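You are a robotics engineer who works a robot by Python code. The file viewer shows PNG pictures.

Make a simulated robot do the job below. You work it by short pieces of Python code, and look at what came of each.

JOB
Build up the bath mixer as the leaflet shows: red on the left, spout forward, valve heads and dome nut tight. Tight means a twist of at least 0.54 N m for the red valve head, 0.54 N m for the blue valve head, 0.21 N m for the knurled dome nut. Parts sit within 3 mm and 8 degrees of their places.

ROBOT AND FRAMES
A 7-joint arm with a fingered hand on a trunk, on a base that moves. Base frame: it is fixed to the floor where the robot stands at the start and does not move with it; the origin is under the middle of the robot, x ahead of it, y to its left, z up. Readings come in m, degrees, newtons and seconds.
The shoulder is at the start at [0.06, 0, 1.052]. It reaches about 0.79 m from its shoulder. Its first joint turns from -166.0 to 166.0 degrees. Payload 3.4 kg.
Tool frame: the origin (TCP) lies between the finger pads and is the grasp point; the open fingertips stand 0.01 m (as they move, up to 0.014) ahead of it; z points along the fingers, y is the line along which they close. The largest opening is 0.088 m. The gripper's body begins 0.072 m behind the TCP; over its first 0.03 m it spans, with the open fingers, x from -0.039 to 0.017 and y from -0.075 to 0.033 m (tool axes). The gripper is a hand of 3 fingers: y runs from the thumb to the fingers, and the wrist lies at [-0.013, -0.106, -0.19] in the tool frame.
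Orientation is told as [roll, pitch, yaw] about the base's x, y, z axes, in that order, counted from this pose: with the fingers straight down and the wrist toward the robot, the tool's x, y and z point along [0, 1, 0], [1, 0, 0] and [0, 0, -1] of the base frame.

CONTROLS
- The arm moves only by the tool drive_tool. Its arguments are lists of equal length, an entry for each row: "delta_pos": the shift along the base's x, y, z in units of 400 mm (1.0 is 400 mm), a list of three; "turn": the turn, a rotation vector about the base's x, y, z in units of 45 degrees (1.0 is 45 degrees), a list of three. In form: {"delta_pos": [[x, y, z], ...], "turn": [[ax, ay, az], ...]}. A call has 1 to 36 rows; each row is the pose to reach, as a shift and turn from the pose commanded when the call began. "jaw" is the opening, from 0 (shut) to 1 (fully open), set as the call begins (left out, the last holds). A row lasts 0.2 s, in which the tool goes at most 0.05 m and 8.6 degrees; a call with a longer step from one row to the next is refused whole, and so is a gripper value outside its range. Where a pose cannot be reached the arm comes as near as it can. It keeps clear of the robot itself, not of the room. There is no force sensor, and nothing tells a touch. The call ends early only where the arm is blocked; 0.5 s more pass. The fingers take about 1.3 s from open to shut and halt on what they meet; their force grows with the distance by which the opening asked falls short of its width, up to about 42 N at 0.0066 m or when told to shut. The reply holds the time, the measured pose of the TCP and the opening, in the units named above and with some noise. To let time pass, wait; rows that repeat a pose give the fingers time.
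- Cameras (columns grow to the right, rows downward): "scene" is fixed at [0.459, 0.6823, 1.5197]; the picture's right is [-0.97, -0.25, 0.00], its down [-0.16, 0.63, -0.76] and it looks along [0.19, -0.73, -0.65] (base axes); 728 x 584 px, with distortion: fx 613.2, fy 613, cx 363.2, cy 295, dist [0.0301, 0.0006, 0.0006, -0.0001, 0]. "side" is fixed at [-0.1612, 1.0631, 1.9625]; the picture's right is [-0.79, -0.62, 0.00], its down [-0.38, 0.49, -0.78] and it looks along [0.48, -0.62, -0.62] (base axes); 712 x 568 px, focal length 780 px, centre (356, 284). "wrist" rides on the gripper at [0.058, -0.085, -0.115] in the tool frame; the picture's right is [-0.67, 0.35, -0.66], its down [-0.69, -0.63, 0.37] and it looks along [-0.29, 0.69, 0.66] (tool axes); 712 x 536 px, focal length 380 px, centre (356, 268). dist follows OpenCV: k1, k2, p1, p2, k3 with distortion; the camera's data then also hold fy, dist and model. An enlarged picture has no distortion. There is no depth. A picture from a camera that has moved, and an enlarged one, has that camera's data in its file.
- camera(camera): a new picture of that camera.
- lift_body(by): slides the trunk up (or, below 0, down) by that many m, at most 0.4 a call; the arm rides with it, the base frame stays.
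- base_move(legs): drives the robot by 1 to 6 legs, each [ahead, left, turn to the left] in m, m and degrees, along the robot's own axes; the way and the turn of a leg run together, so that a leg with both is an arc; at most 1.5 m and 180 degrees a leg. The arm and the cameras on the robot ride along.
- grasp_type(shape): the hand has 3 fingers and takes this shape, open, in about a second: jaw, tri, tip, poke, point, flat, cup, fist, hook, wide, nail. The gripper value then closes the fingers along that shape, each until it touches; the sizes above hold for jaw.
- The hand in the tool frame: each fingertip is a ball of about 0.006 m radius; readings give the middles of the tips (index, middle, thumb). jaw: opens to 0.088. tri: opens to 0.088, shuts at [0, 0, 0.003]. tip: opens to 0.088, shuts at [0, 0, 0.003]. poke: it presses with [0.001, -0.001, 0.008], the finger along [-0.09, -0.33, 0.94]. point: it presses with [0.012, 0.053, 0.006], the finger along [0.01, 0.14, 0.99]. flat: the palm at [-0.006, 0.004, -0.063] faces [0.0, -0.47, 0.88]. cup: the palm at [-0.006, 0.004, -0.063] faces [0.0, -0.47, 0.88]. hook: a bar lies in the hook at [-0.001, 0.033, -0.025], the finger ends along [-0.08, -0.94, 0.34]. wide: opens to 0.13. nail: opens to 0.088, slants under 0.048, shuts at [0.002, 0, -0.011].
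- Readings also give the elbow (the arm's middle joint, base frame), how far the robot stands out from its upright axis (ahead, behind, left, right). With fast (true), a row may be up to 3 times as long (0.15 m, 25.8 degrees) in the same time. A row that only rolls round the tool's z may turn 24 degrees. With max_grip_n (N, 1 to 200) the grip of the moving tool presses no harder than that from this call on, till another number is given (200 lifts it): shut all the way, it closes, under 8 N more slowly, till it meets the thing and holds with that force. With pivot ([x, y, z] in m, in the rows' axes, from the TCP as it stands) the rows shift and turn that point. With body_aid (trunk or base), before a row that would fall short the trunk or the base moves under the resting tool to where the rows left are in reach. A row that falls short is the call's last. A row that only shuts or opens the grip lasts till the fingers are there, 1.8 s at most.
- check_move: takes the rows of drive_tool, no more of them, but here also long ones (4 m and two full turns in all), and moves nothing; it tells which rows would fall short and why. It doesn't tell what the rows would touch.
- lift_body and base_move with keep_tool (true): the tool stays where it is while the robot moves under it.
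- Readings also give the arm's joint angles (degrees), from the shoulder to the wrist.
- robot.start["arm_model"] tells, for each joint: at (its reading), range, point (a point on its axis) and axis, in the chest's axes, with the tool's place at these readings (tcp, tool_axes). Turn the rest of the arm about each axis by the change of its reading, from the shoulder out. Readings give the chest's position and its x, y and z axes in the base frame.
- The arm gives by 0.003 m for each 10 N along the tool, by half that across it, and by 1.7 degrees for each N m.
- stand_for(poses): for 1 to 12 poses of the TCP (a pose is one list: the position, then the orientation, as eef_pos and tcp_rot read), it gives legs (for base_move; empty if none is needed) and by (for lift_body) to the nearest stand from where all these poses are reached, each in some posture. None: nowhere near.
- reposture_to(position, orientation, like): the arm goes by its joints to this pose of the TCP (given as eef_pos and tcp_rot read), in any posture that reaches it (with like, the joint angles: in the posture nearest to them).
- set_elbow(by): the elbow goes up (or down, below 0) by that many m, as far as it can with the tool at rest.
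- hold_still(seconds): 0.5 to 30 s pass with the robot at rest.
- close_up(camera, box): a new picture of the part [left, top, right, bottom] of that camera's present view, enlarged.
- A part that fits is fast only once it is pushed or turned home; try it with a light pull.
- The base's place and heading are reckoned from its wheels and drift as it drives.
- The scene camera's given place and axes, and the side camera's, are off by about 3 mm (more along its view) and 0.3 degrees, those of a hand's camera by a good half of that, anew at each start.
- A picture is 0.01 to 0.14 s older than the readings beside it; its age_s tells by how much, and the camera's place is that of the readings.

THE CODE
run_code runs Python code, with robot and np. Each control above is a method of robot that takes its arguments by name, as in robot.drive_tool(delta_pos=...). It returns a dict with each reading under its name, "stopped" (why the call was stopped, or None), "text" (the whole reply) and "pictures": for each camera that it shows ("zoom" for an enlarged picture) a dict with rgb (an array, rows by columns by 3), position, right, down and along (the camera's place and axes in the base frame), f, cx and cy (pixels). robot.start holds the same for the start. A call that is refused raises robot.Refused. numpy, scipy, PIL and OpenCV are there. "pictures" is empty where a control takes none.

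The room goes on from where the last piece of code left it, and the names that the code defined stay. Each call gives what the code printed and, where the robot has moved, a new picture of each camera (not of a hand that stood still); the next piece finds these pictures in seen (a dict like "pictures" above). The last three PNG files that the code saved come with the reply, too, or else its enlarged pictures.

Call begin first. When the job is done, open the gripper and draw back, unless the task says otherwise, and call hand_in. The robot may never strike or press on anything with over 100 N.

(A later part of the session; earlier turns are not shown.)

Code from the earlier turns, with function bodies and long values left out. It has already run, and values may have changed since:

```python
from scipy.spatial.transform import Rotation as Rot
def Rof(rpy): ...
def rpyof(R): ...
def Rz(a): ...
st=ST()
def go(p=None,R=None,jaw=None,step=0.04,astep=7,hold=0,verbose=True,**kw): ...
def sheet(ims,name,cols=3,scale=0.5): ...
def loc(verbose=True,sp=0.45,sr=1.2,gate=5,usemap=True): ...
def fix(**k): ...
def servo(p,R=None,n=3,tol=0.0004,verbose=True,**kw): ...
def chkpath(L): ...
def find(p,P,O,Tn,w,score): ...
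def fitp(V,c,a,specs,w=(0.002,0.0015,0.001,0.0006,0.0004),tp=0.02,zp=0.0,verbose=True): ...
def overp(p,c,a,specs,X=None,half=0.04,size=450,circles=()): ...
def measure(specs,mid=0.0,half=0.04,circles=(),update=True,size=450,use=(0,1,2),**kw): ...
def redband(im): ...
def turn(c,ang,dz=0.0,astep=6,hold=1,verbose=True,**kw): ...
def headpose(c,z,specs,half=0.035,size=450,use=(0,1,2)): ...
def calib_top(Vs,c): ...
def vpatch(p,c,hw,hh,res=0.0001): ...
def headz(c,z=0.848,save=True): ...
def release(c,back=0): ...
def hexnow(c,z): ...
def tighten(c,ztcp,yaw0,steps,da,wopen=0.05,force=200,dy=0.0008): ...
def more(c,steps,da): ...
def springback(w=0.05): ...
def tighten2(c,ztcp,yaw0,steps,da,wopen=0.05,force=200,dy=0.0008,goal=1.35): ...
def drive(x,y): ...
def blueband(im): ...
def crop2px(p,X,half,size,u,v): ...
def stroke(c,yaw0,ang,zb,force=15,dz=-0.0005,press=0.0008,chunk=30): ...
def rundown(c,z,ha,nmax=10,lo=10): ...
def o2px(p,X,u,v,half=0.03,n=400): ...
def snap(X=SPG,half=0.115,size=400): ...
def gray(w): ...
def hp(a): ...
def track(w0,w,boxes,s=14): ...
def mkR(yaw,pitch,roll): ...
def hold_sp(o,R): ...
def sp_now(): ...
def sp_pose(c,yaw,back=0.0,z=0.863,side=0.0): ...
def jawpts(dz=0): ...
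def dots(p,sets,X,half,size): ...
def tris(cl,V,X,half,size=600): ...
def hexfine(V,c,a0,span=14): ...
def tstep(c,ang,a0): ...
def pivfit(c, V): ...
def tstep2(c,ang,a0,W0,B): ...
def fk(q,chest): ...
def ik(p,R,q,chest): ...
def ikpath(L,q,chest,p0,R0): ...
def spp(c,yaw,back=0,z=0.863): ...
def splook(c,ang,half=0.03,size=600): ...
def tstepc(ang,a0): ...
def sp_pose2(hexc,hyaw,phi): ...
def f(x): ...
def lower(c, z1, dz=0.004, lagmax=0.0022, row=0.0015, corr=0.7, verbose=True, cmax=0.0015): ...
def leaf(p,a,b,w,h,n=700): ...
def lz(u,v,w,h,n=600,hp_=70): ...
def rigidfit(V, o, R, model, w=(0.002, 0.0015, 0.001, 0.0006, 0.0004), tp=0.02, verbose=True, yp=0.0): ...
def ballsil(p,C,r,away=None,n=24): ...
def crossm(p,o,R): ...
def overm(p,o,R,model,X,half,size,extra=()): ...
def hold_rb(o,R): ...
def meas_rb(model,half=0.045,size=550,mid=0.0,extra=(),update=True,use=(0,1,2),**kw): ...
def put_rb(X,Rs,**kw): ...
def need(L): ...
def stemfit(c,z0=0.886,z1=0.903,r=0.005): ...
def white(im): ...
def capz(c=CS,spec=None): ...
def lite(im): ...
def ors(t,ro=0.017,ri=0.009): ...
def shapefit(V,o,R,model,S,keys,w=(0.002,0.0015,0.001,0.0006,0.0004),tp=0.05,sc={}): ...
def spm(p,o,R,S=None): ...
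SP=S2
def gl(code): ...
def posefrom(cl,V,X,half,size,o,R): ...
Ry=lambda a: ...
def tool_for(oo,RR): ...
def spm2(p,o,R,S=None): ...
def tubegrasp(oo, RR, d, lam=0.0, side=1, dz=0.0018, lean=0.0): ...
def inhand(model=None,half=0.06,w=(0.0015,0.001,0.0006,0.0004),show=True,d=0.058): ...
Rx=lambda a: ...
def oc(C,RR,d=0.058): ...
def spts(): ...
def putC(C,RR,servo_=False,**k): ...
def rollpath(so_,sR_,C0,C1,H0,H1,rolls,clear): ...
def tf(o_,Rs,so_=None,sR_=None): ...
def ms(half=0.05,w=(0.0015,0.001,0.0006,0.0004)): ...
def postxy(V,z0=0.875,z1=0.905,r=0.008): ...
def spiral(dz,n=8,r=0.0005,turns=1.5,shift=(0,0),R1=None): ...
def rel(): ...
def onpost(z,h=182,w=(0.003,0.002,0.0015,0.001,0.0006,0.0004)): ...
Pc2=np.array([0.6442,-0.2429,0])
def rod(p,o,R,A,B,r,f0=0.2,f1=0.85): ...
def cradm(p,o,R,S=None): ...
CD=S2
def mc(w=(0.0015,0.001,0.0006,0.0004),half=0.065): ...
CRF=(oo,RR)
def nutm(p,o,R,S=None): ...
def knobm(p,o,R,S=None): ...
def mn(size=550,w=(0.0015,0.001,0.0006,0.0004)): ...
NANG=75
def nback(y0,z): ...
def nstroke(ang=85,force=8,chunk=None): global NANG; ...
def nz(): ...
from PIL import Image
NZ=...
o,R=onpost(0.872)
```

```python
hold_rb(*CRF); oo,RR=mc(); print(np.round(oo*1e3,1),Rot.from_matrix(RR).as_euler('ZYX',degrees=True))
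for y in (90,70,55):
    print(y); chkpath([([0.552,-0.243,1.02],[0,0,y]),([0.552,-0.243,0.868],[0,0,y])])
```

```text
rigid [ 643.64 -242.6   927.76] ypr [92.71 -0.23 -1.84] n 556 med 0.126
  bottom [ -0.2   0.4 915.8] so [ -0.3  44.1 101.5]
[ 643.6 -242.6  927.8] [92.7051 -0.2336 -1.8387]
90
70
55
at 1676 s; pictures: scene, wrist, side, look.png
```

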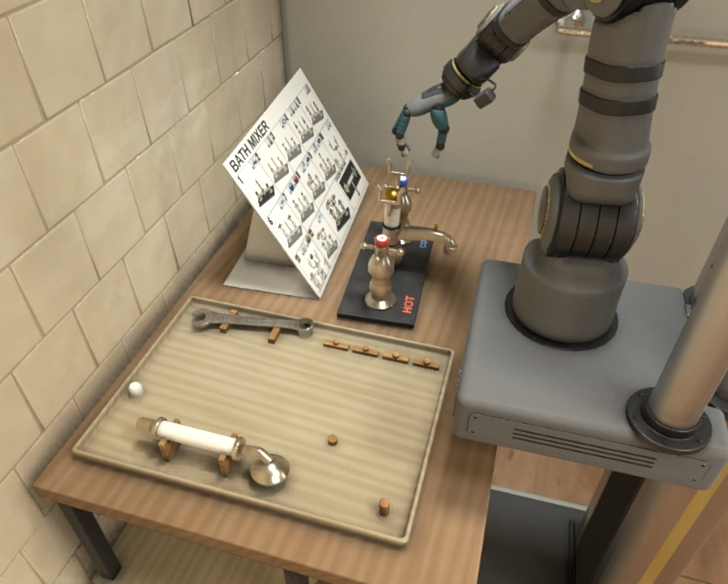

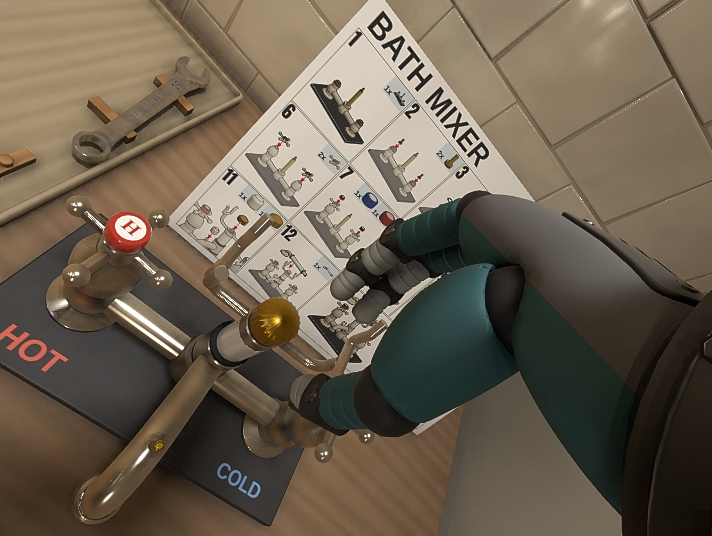

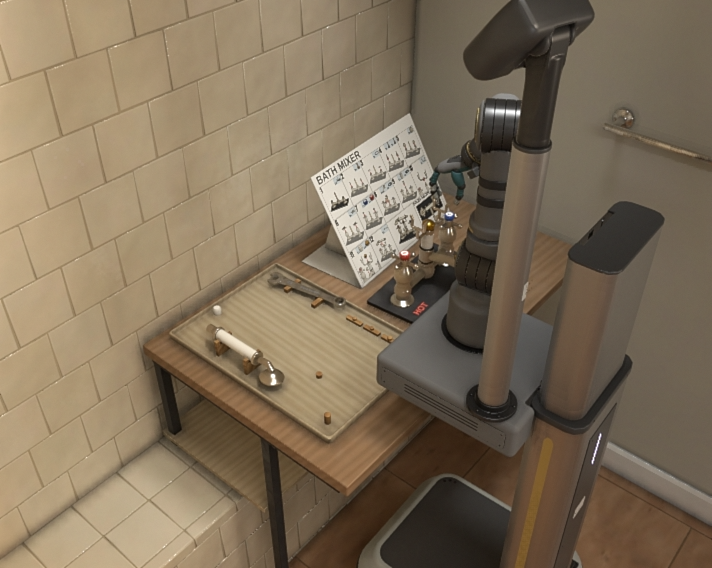

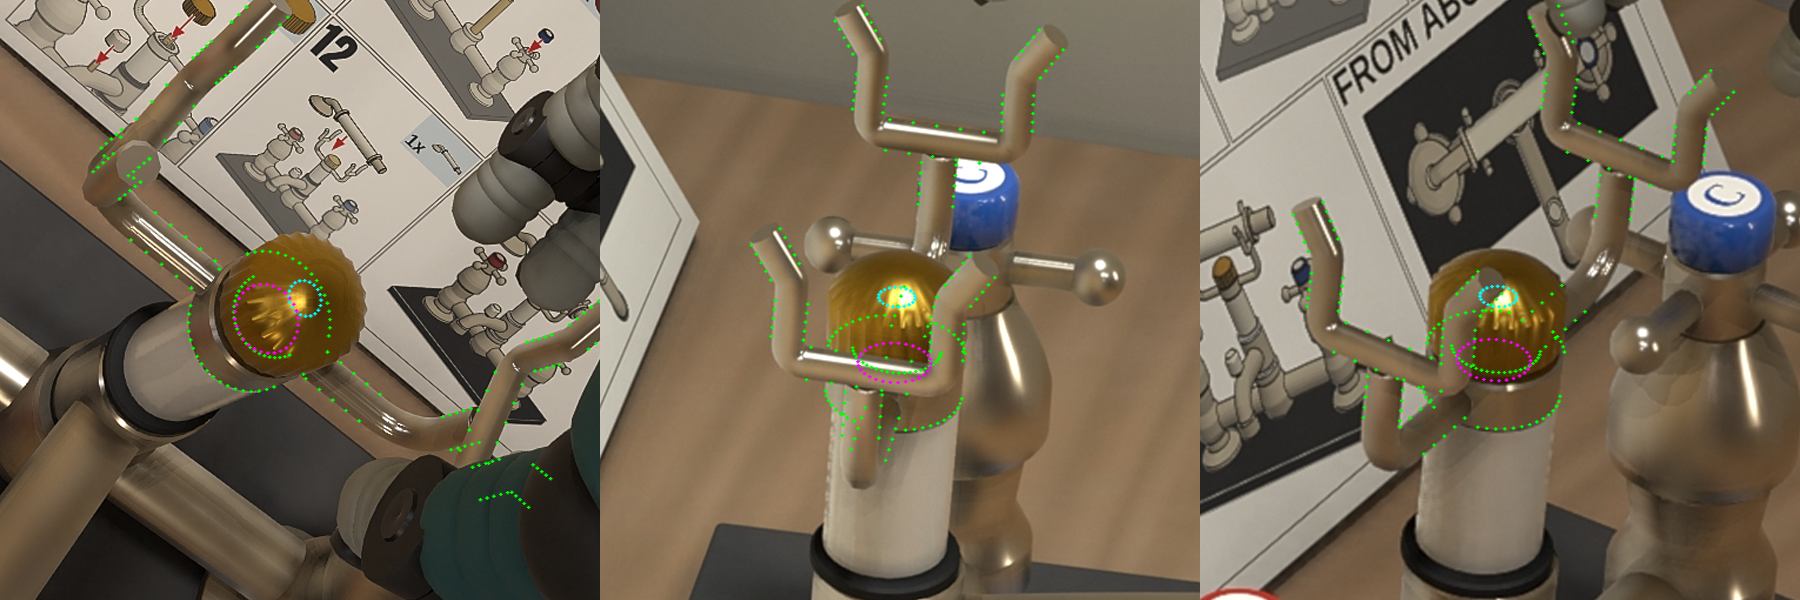

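```python
for y in (90,70,55):
    print(y,chkpath([([0.552,-0.243,1.02],[0,0,y]),([0.552,-0.243,0.868],[0,0,y])]))
def spmeas(h=180):
    hold_rb(Pc2+[0,0,0.8723],Rz(h)@Ry(2.2))
    oo,RR=inhand(show=False,w=(0.003,0.002,0.0015,0.001,0.0006,0.0004));X=oo+RR@[0.065,0,-0.01]
    sheet([overm(p,oo,RR,spm2,X,0.07,600,()) for p in st.V],'sp',3,1)
    print('pin',np.round((oo+RR@[0.08,0,0.0193])*1e3,1));return oo,RR
```

```text
90 (8, 'every row is in reach')
70 (7, 'every row is in reach')
55 (6, 'every row is in reach')
at 1676 s; pictures: scene, wrist, side
```

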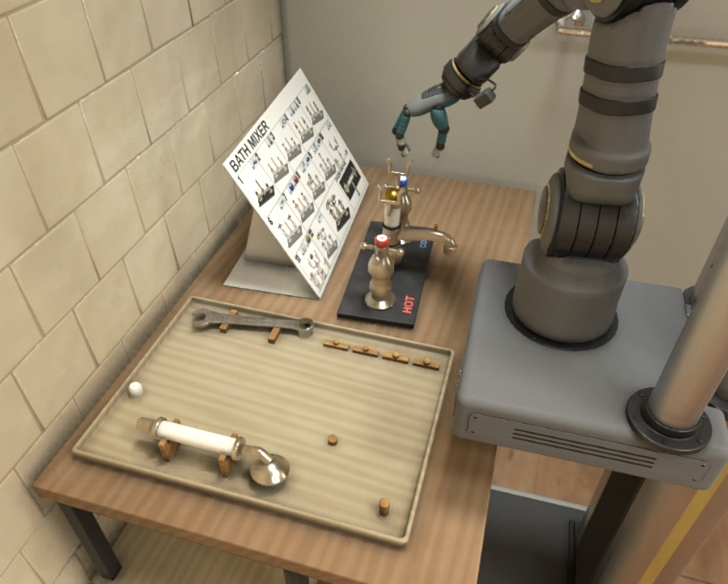

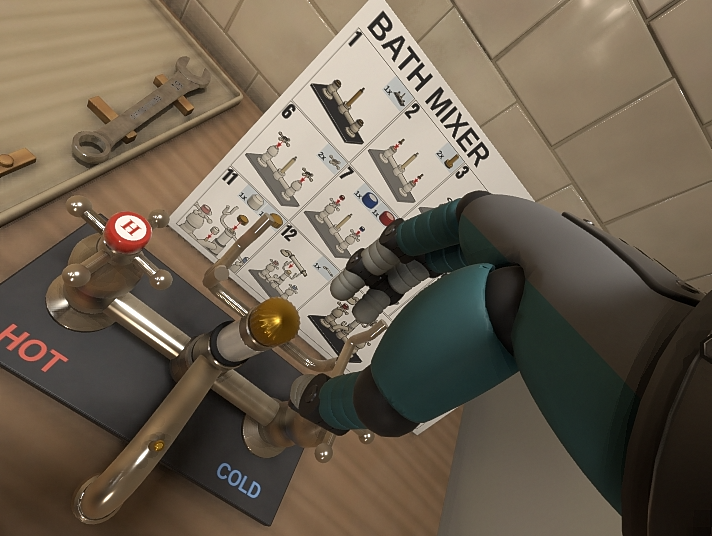

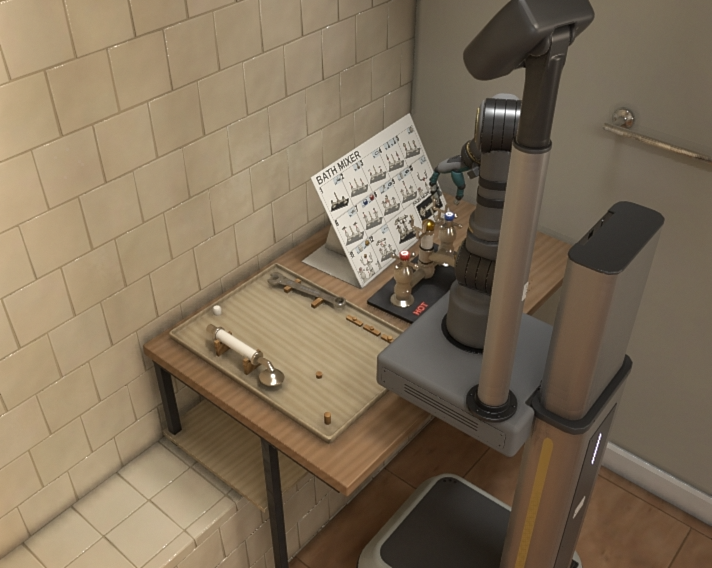

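```python
go([0.553,-0.2415,1.02],[0,0,80],verbose=False)
go([0.553,-0.2415,0.92],[0,0,88],verbose=False,step=0.03); servo([0.553,-0.2415,0.90],[0,0,90]); spmeas(179.5)
servo([0.553,-0.2415,0.866],[0,0,90],step=0.012); spmeas(179.5)
```

```text
servo 2 [ 552.6 -241.7  901.1] [-0.1  -0.02 89.92] open 0.0354 q [79.6, 38.3, 24.7, 102.3, 5.2, 73.5, -148.5]
t 1681.8 o [ 644.  -243.1  872.2] ypr [178.3   1.3  -0.2] | C [-33.6   0.4  39.2] nose-down -12.5 side 1.5 roll -0.1 tips [ 24.4   3.6  23.    3.  -24.9   2.2]
pin [ 563.6 -240.7  889.6]
servo 2 [ 553.5 -241.2  866.2] [-0.21 -0.09 89.83] open 0.0354 q [78.7, 43.4, 23.4, 101.8, 3.8, 69.1, -149.1]
t 1683.8 o [ 643.6 -244.1  872.2] ypr [179.6   3.1  -1.8] | C [-32.7  -2.2   6.2] nose-down -10.8 side -0.2 roll -1.7 tips [ 24.4   3.6  23.    3.  -24.9   2.2]
pin [ 562.7 -244.2  887.2]
at 1684 s; pictures: scene, wrist, side, sp.png
```

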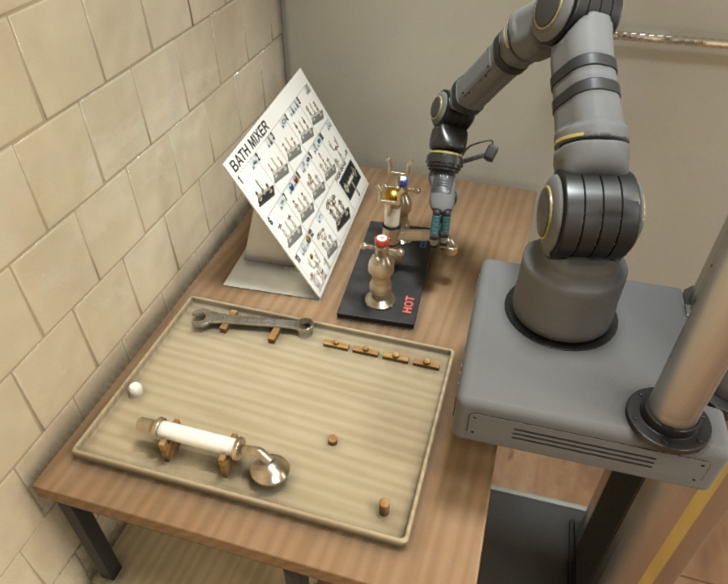

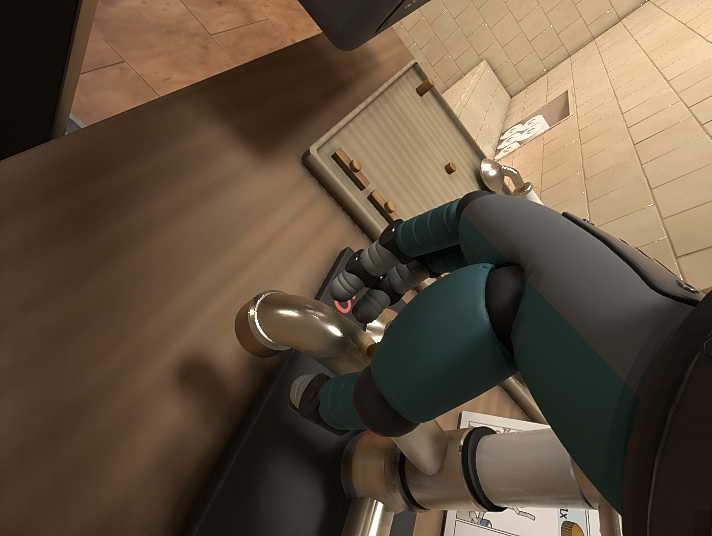

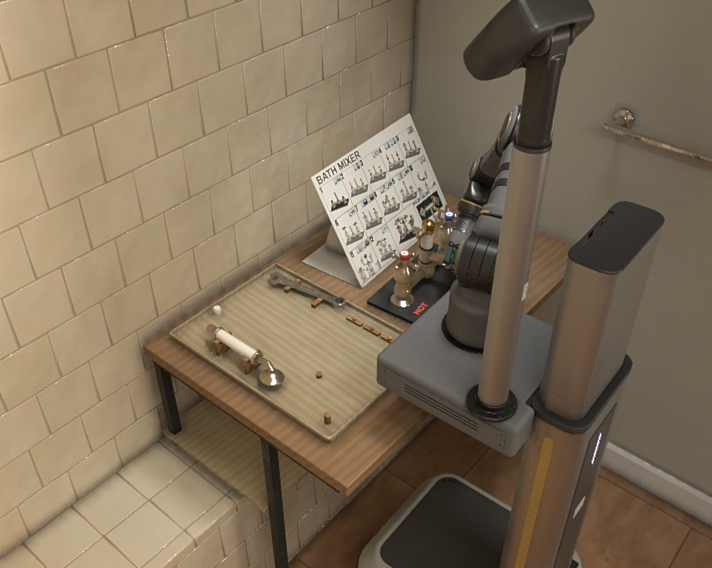

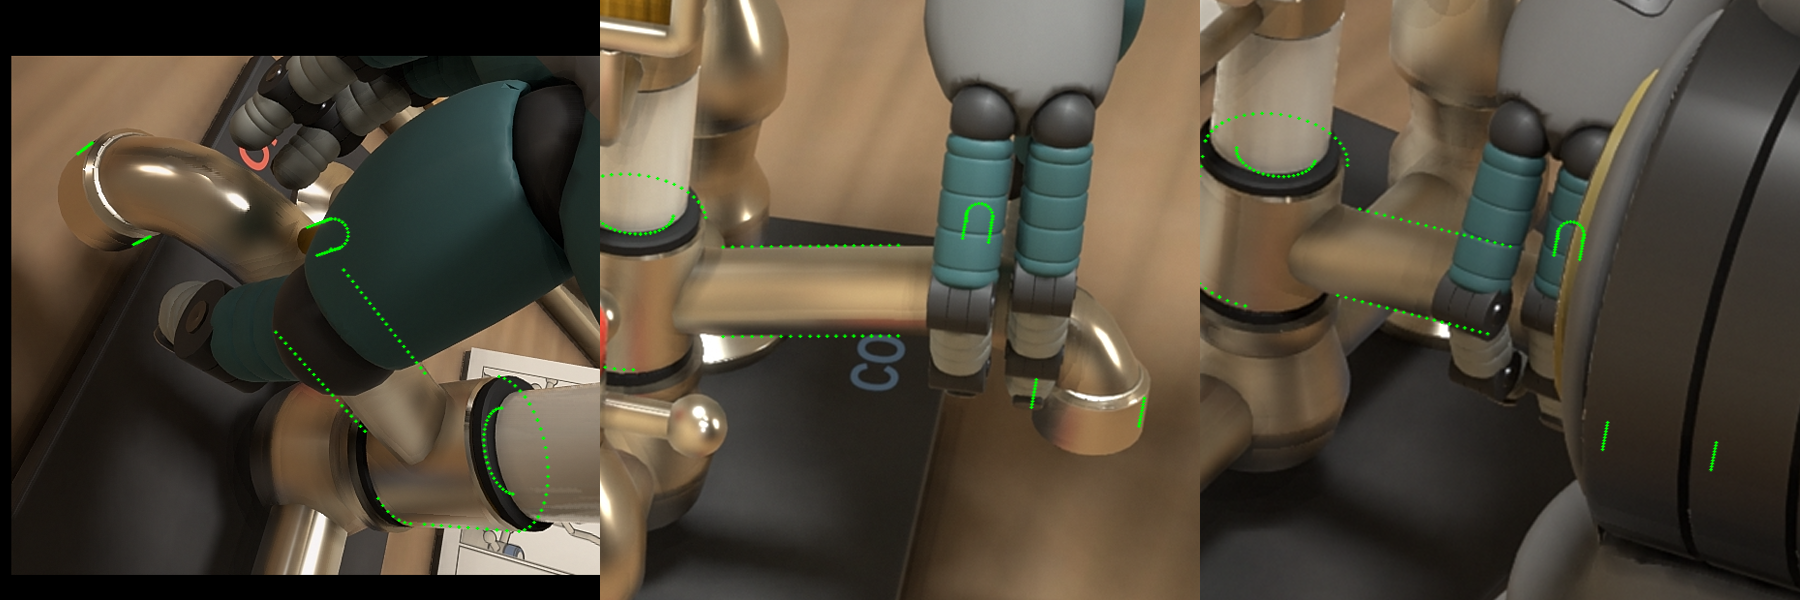

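```python
go([0.553,-0.2528,0.866],step=0.002,hold=2,verbose=False); loc(verbose=False); print(st.mp)
go([0.553,-0.246,0.866],step=0.004,verbose=False)
go([0.553,-0.246,1.0],step=0.03,verbose=False); fix(verbose=False)
servo([0.58,-0.243,1.02],[0,0,5]); spmeas(182);spmeas(182)
```

```text
[ 0.5518 -0.2528  0.8667]
servo 2 [ 580.6 -243.3 1020.3] [-0.16 -0.23  4.92] open 0.0354 q [85.5, -1.3, 19.5, 127.9, 48.2, 50.8, -102.0]
t 1691.7 o [ 643.5 -242.9  872.8] ypr [179.5   2.4  -0. ] | C [  0.8   4.8 158.9] nose-down -11.5 side -77.3 roll -2.2 tips [ 24.4   3.6  23.    3.  -24.9   2.2]
pin [ 562.8 -242.2  888.7]
t 1691.7 o [ 643.5 -242.9  872.9] ypr [179.4   2.4  -0.2] | C [  0.9   4.8 158.8] nose-down -11.5 side -77.3 roll -2.2 tips [ 24.4   3.6  23.    3.  -24.9   2.2]
pin [ 562.8 -242.1  888.8]
at 1692 s; pictures: scene, wrist, side, sp.png
```

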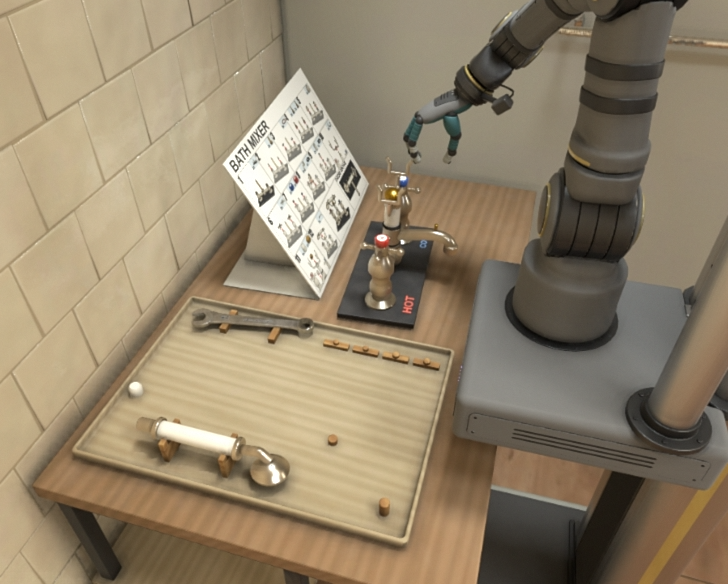

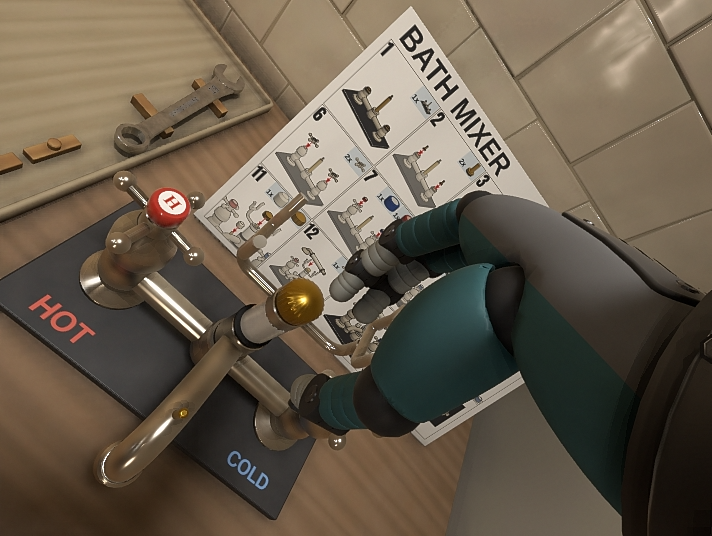

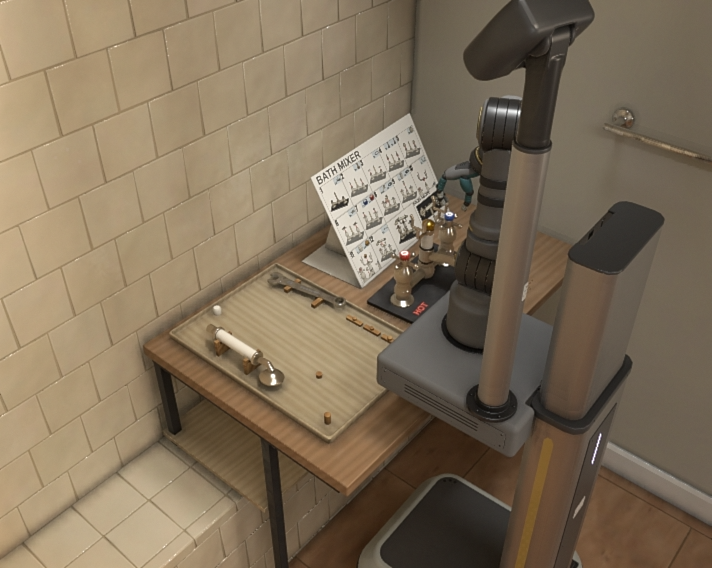

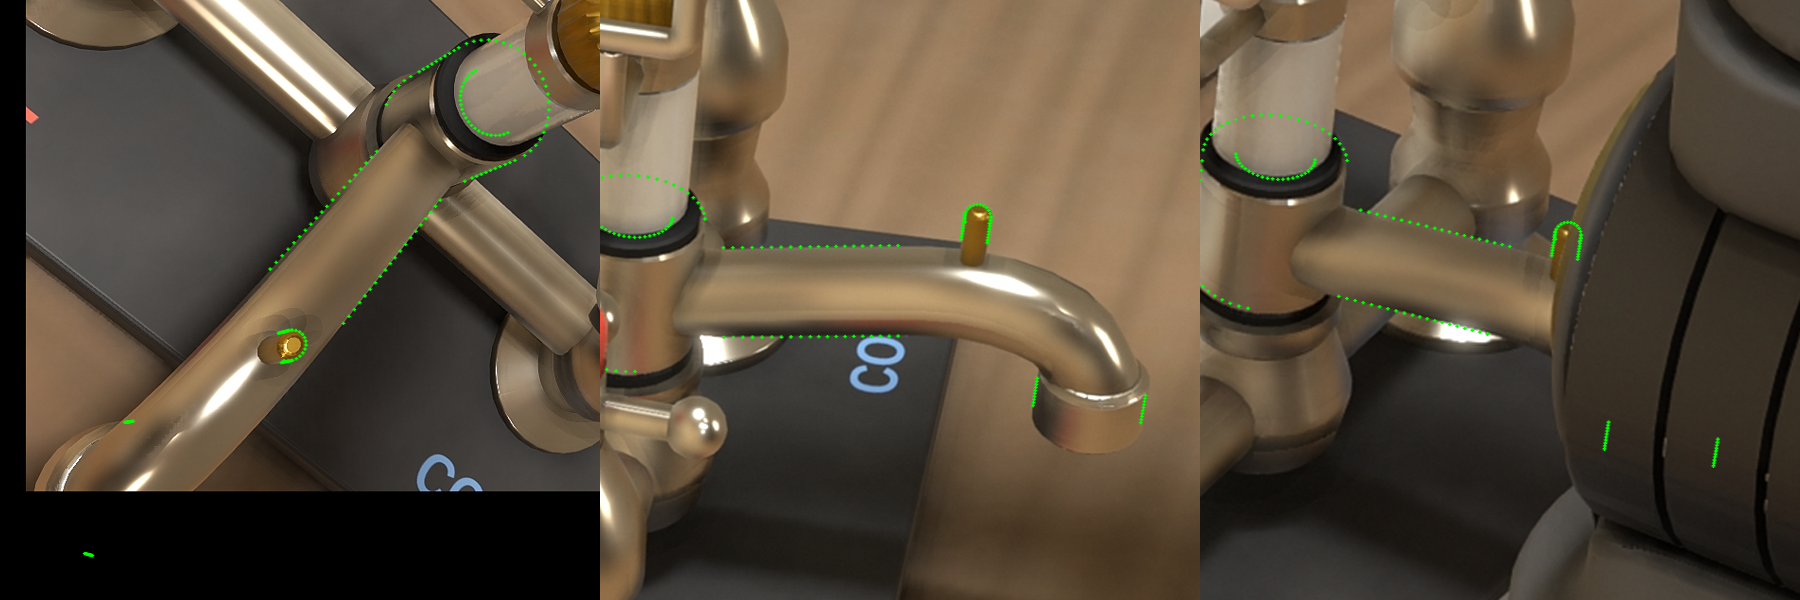

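```python
def nudge(y1,y0=-0.243):
    go([0.553,y0,1.0],[0,0,80],verbose=False)
    go([0.553,y0,0.92],[0,0,88],verbose=False,step=0.03); servo([0.553,y0,0.90],[0,0,90],n=1,verbose=False)
    servo([0.553,y0,0.866],[0,0,90],step=0.012,n=2)
    go([0.553,y1,0.866],step=0.002,hold=2,verbose=False); loc(verbose=False); print(st.mp,st.last['fingertips']); 
    Image.fromarray(robot.camera(camera='wrist')['pictures']['wrist']['rgb']).save('push.png')
    go([0.553,y0-0.003,0.866],step=0.004,verbose=False)
    go([0.553,y0-0.003,1.0],step=0.03,verbose=False); fix(verbose=False)
    servo([0.58,-0.243,1.02],[0,0,5],n=2); return spmeas(182)
nudge(-0.2571)
```

```text
servo 1 [ 552.9 -243.2  866. ] [ 0.15  0.1  90.07] open 0.0354 q [78.4, 43.9, 23.2, 101.1, 3.4, 69.5, -148.9]
[ 0.5527 -0.2571  0.8649] [[0.0081, 0.0244, 0.0036], [-0.0069, 0.0236, 0.0034], [0.0004, -0.0249, 0.0022]]
servo 1 [ 579.8 -243.8 1020.2] [-0.1  -0.02  4.84] open 0.0356 q [85.5, -1.3, 19.4, 127.8, 47.9, 50.9, -101.6]
t 1705.7 o [ 643.6 -242.8  872.6] ypr [-178.2    2.4    0.4] | C [ -1.1   6.1 158.9] nose-down -11.3 side -78.3 roll -2.3 tips [ 24.4   3.6  23.6   3.3 -24.9   2.2]
pin [ 562.9 -245.2  888.6]
at 1706 s; pictures: scene, wrist, side, push.png, sp.png
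```

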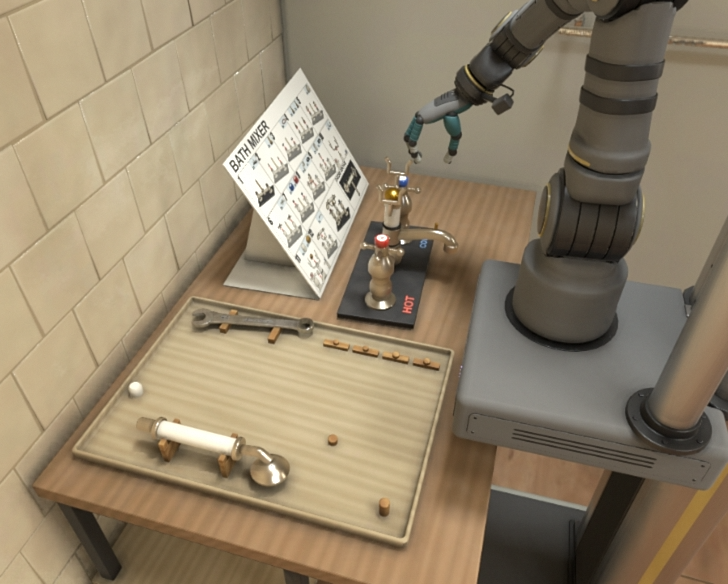

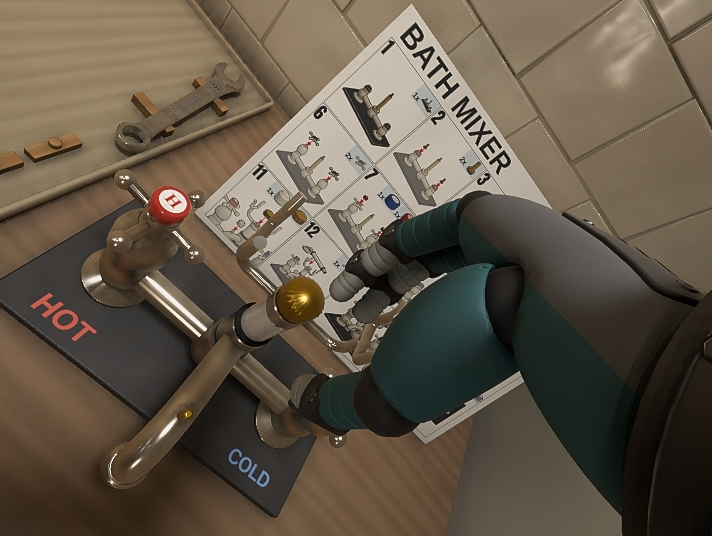

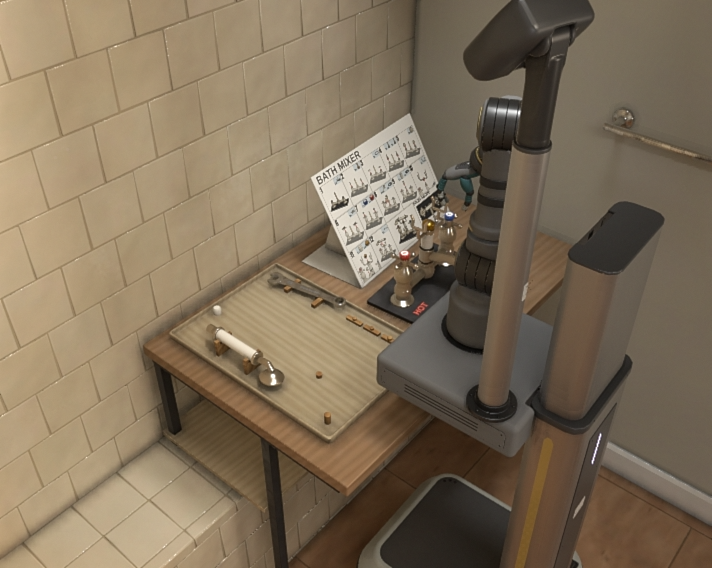

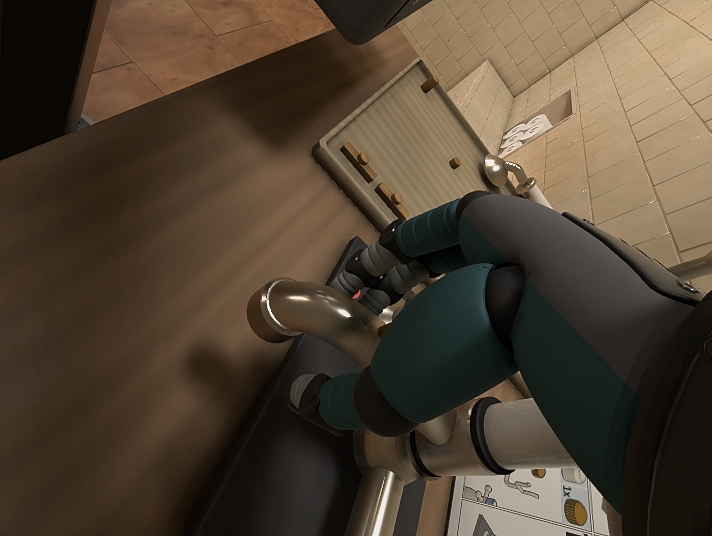

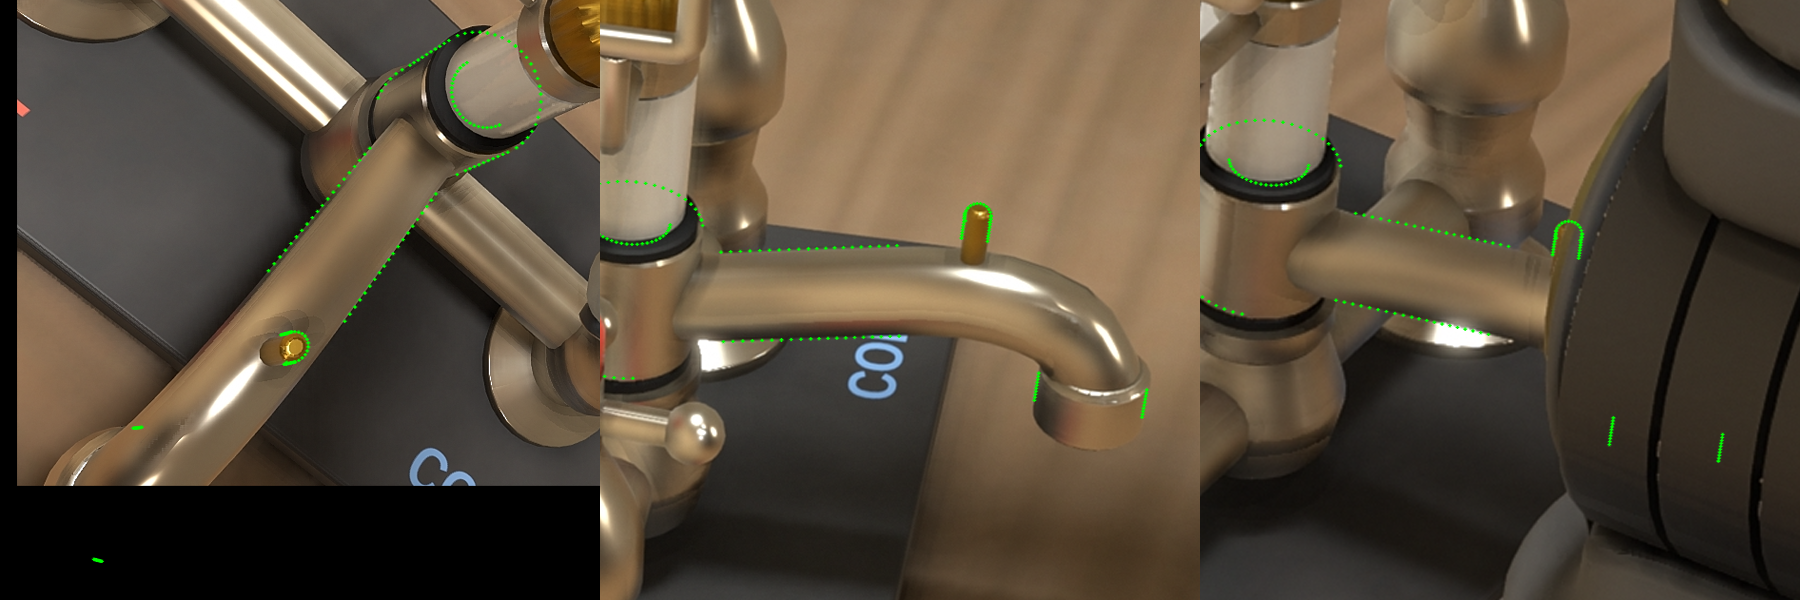

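```python
servo([0.60,-0.243,1.03],[0,0,0],n=2)
hold_rb(*CRF); oo,RR=mc(w=(0.003,0.002,0.0015,0.001,0.0006,0.0004)); CRF=(oo,RR)
```

```text
servo 1 [ 600.  -242.9 1030.7] [-0.07  0.01 -0.26] open 0.0356 q [83.4, -2.8, 21.2, 127.0, 48.0, 47.2, -93.1]
rigid [ 643.68 -242.36  927.89] ypr [94.73 -0.35 -1.89] n 550 med 0.13
  bottom [ -0.1   0.6 915.9] so [  0.8  43.7 102.8]
at 1707 s; pictures: scene, wrist, side, look.png
```

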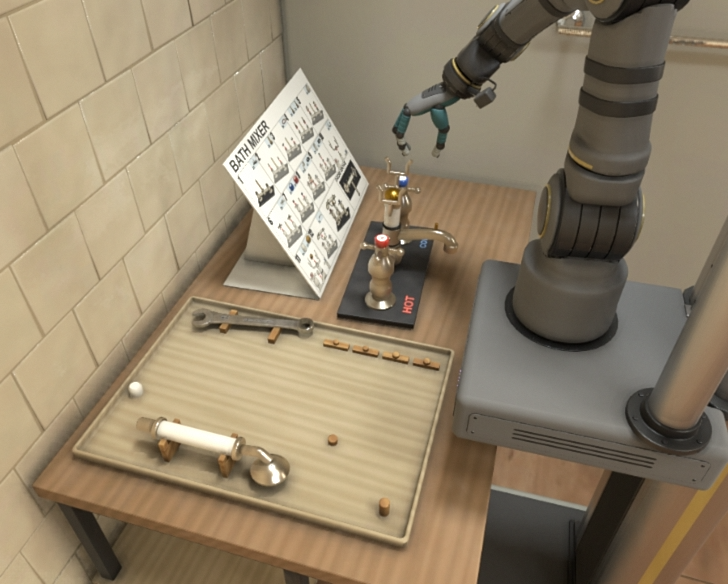

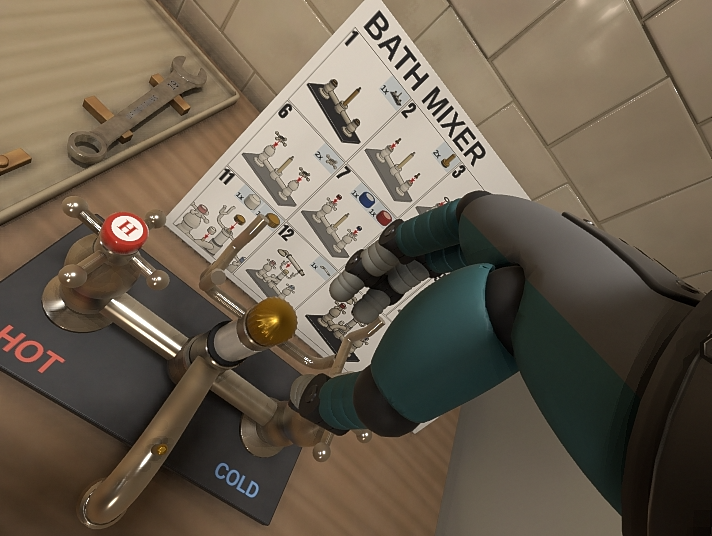

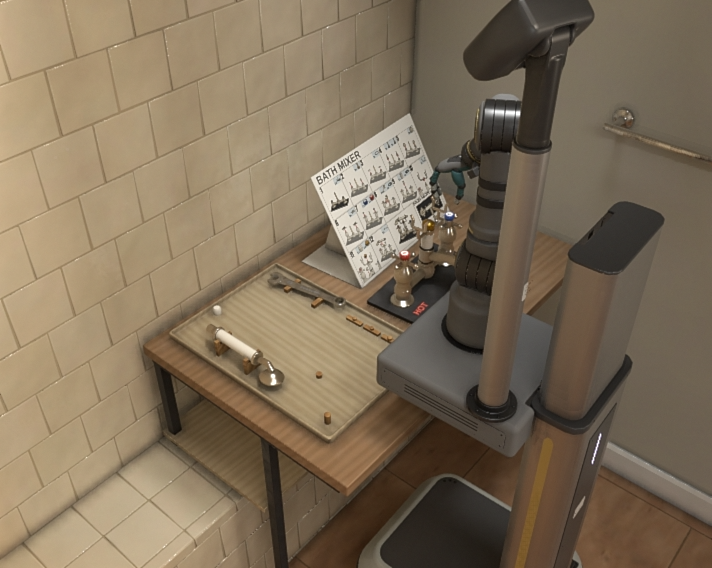

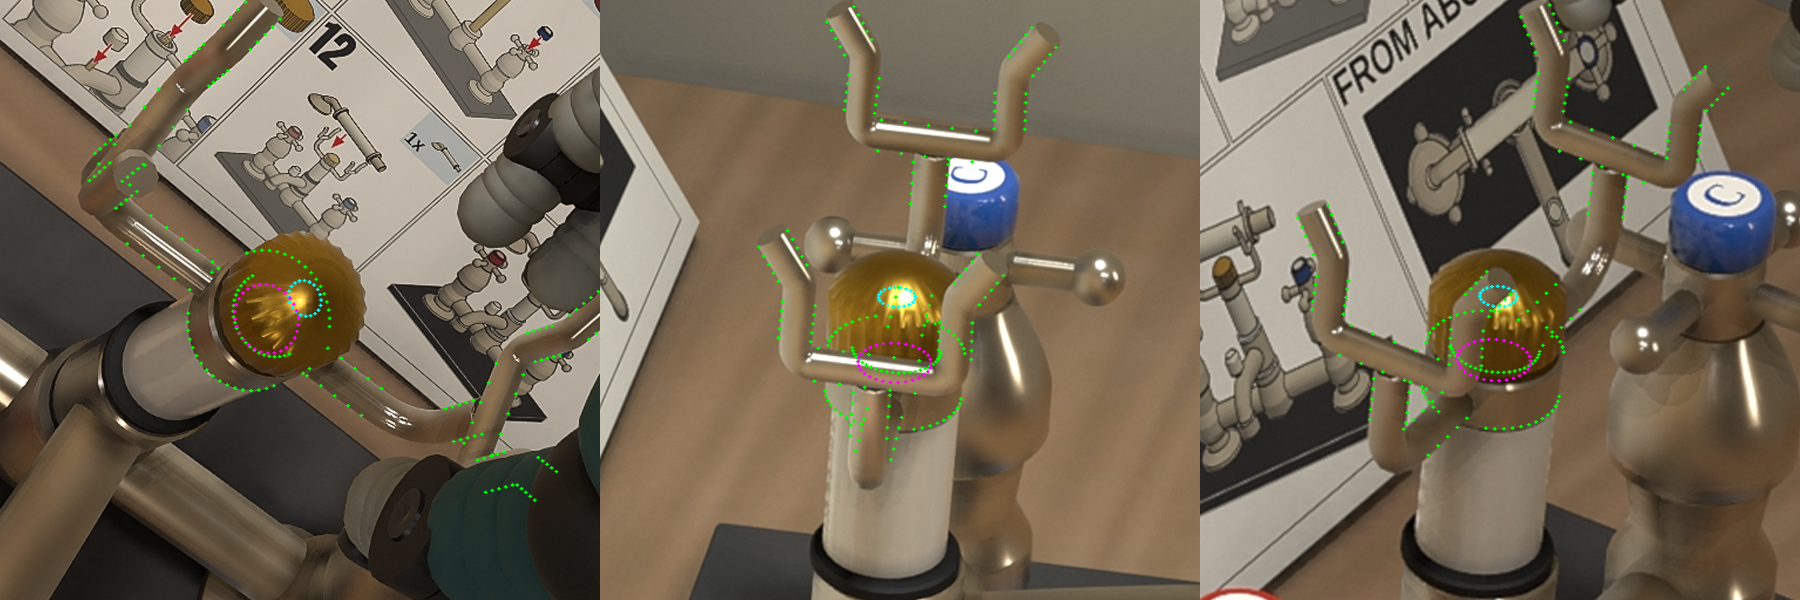

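```python
R_=Rof([0,0,55]);P_=np.r_[Pc2[:2],NZ+0.0097]-R_@[0.0002,0.0005,0]
go(P_+[0,0,0.085],R_,verbose=False);servo(P_+[0,0,0.07],R_,n=2)
go(P_+[0,0,0.02],R_,step=0.015,verbose=False);servo(P_,R_,n=2,step=0.01)
def crad():
    global CRF
    hold_rb(*CRF); oo,RR=mc(w=(0.003,0.002,0.0015,0.001,0.0006,0.0004)); CRF=(oo,RR)
NZ=nz();crad()
for i in range(2):
    nstroke(80); nback(55,NZ); NZ=nz(); crad()
```

```text
servo 1 [ 644.6 -243.3 1010.1] [ 0.14  0.   55.06] open 0.0356 q [78.5, 26.6, 28.8, 97.1, 24.0, 72.3, -116.3]
servo 1 [ 643.8 -243.8  940.3] [ 0.06  0.   55.04] open 0.0356 q [77.2, 34.6, 27.1, 99.8, 22.5, 62.9, -120.7]
nut [ -0.17   0.06 929.9 ] hb [ 0.4  0.9 10.4] lag [0. 0. 0.] yaw 55.0 tips [  8.1  24.4   3.6  -9.3  23.6   3.3   0.4 -24.9   2.2]
rigid [ 643.52 -242.28  928.01] ypr [94.61  0.34 -1.55] n 537 med 0.139
  bottom [ -0.3   0.6 916. ] so [ 1.1  1.1 12.3]
 stroke 875 open 0.0232 tipx [ 8.4 -8.   0.5] [ 8.4 -7.3  0.5] yaw -25.3 -25.0 q [134.5, 75.5, 9.3, -98.0]
nut [ -0.35   0.34 929.74] hb [0.  0.8 9.8] lag [0. 0. 0.] yaw 55.0 tips [  8.1  24.5   3.4  -7.   24.    3.4   0.1 -25.6   1.6]
rigid [ 643.51 -242.14  927.69] ypr [94.58  0.16 -1.78] n 545 med 0.137
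  bottom [ -0.3   0.8 915.7] so [ 0.6  1.  11.8]
 stroke 955 open 0.024 tipx [ 7.5 -8.   0.8] [ 6.3 -7.7  0.6] yaw -24.9 -24.9 q [134.3, 72.3, 9.7, -94.9]
nut [ -0.18   0.13 928.81] hb [ 0.4  0.7 10.9] lag [0. 0. 0.] yaw 55.1 tips [  7.2  24.7   4.   -6.5  24.4   3.7   0.5 -25.1   2.4]
rigid [ 643.62 -242.61  927.78] ypr [94.71  0.35 -1.54] n 537 med 0.145
  bottom [ -0.2   0.2 915.8] so [ 0.8  0.6 12. ]
at 1733 s; pictures: scene, wrist, side, nut.png, look.png
```

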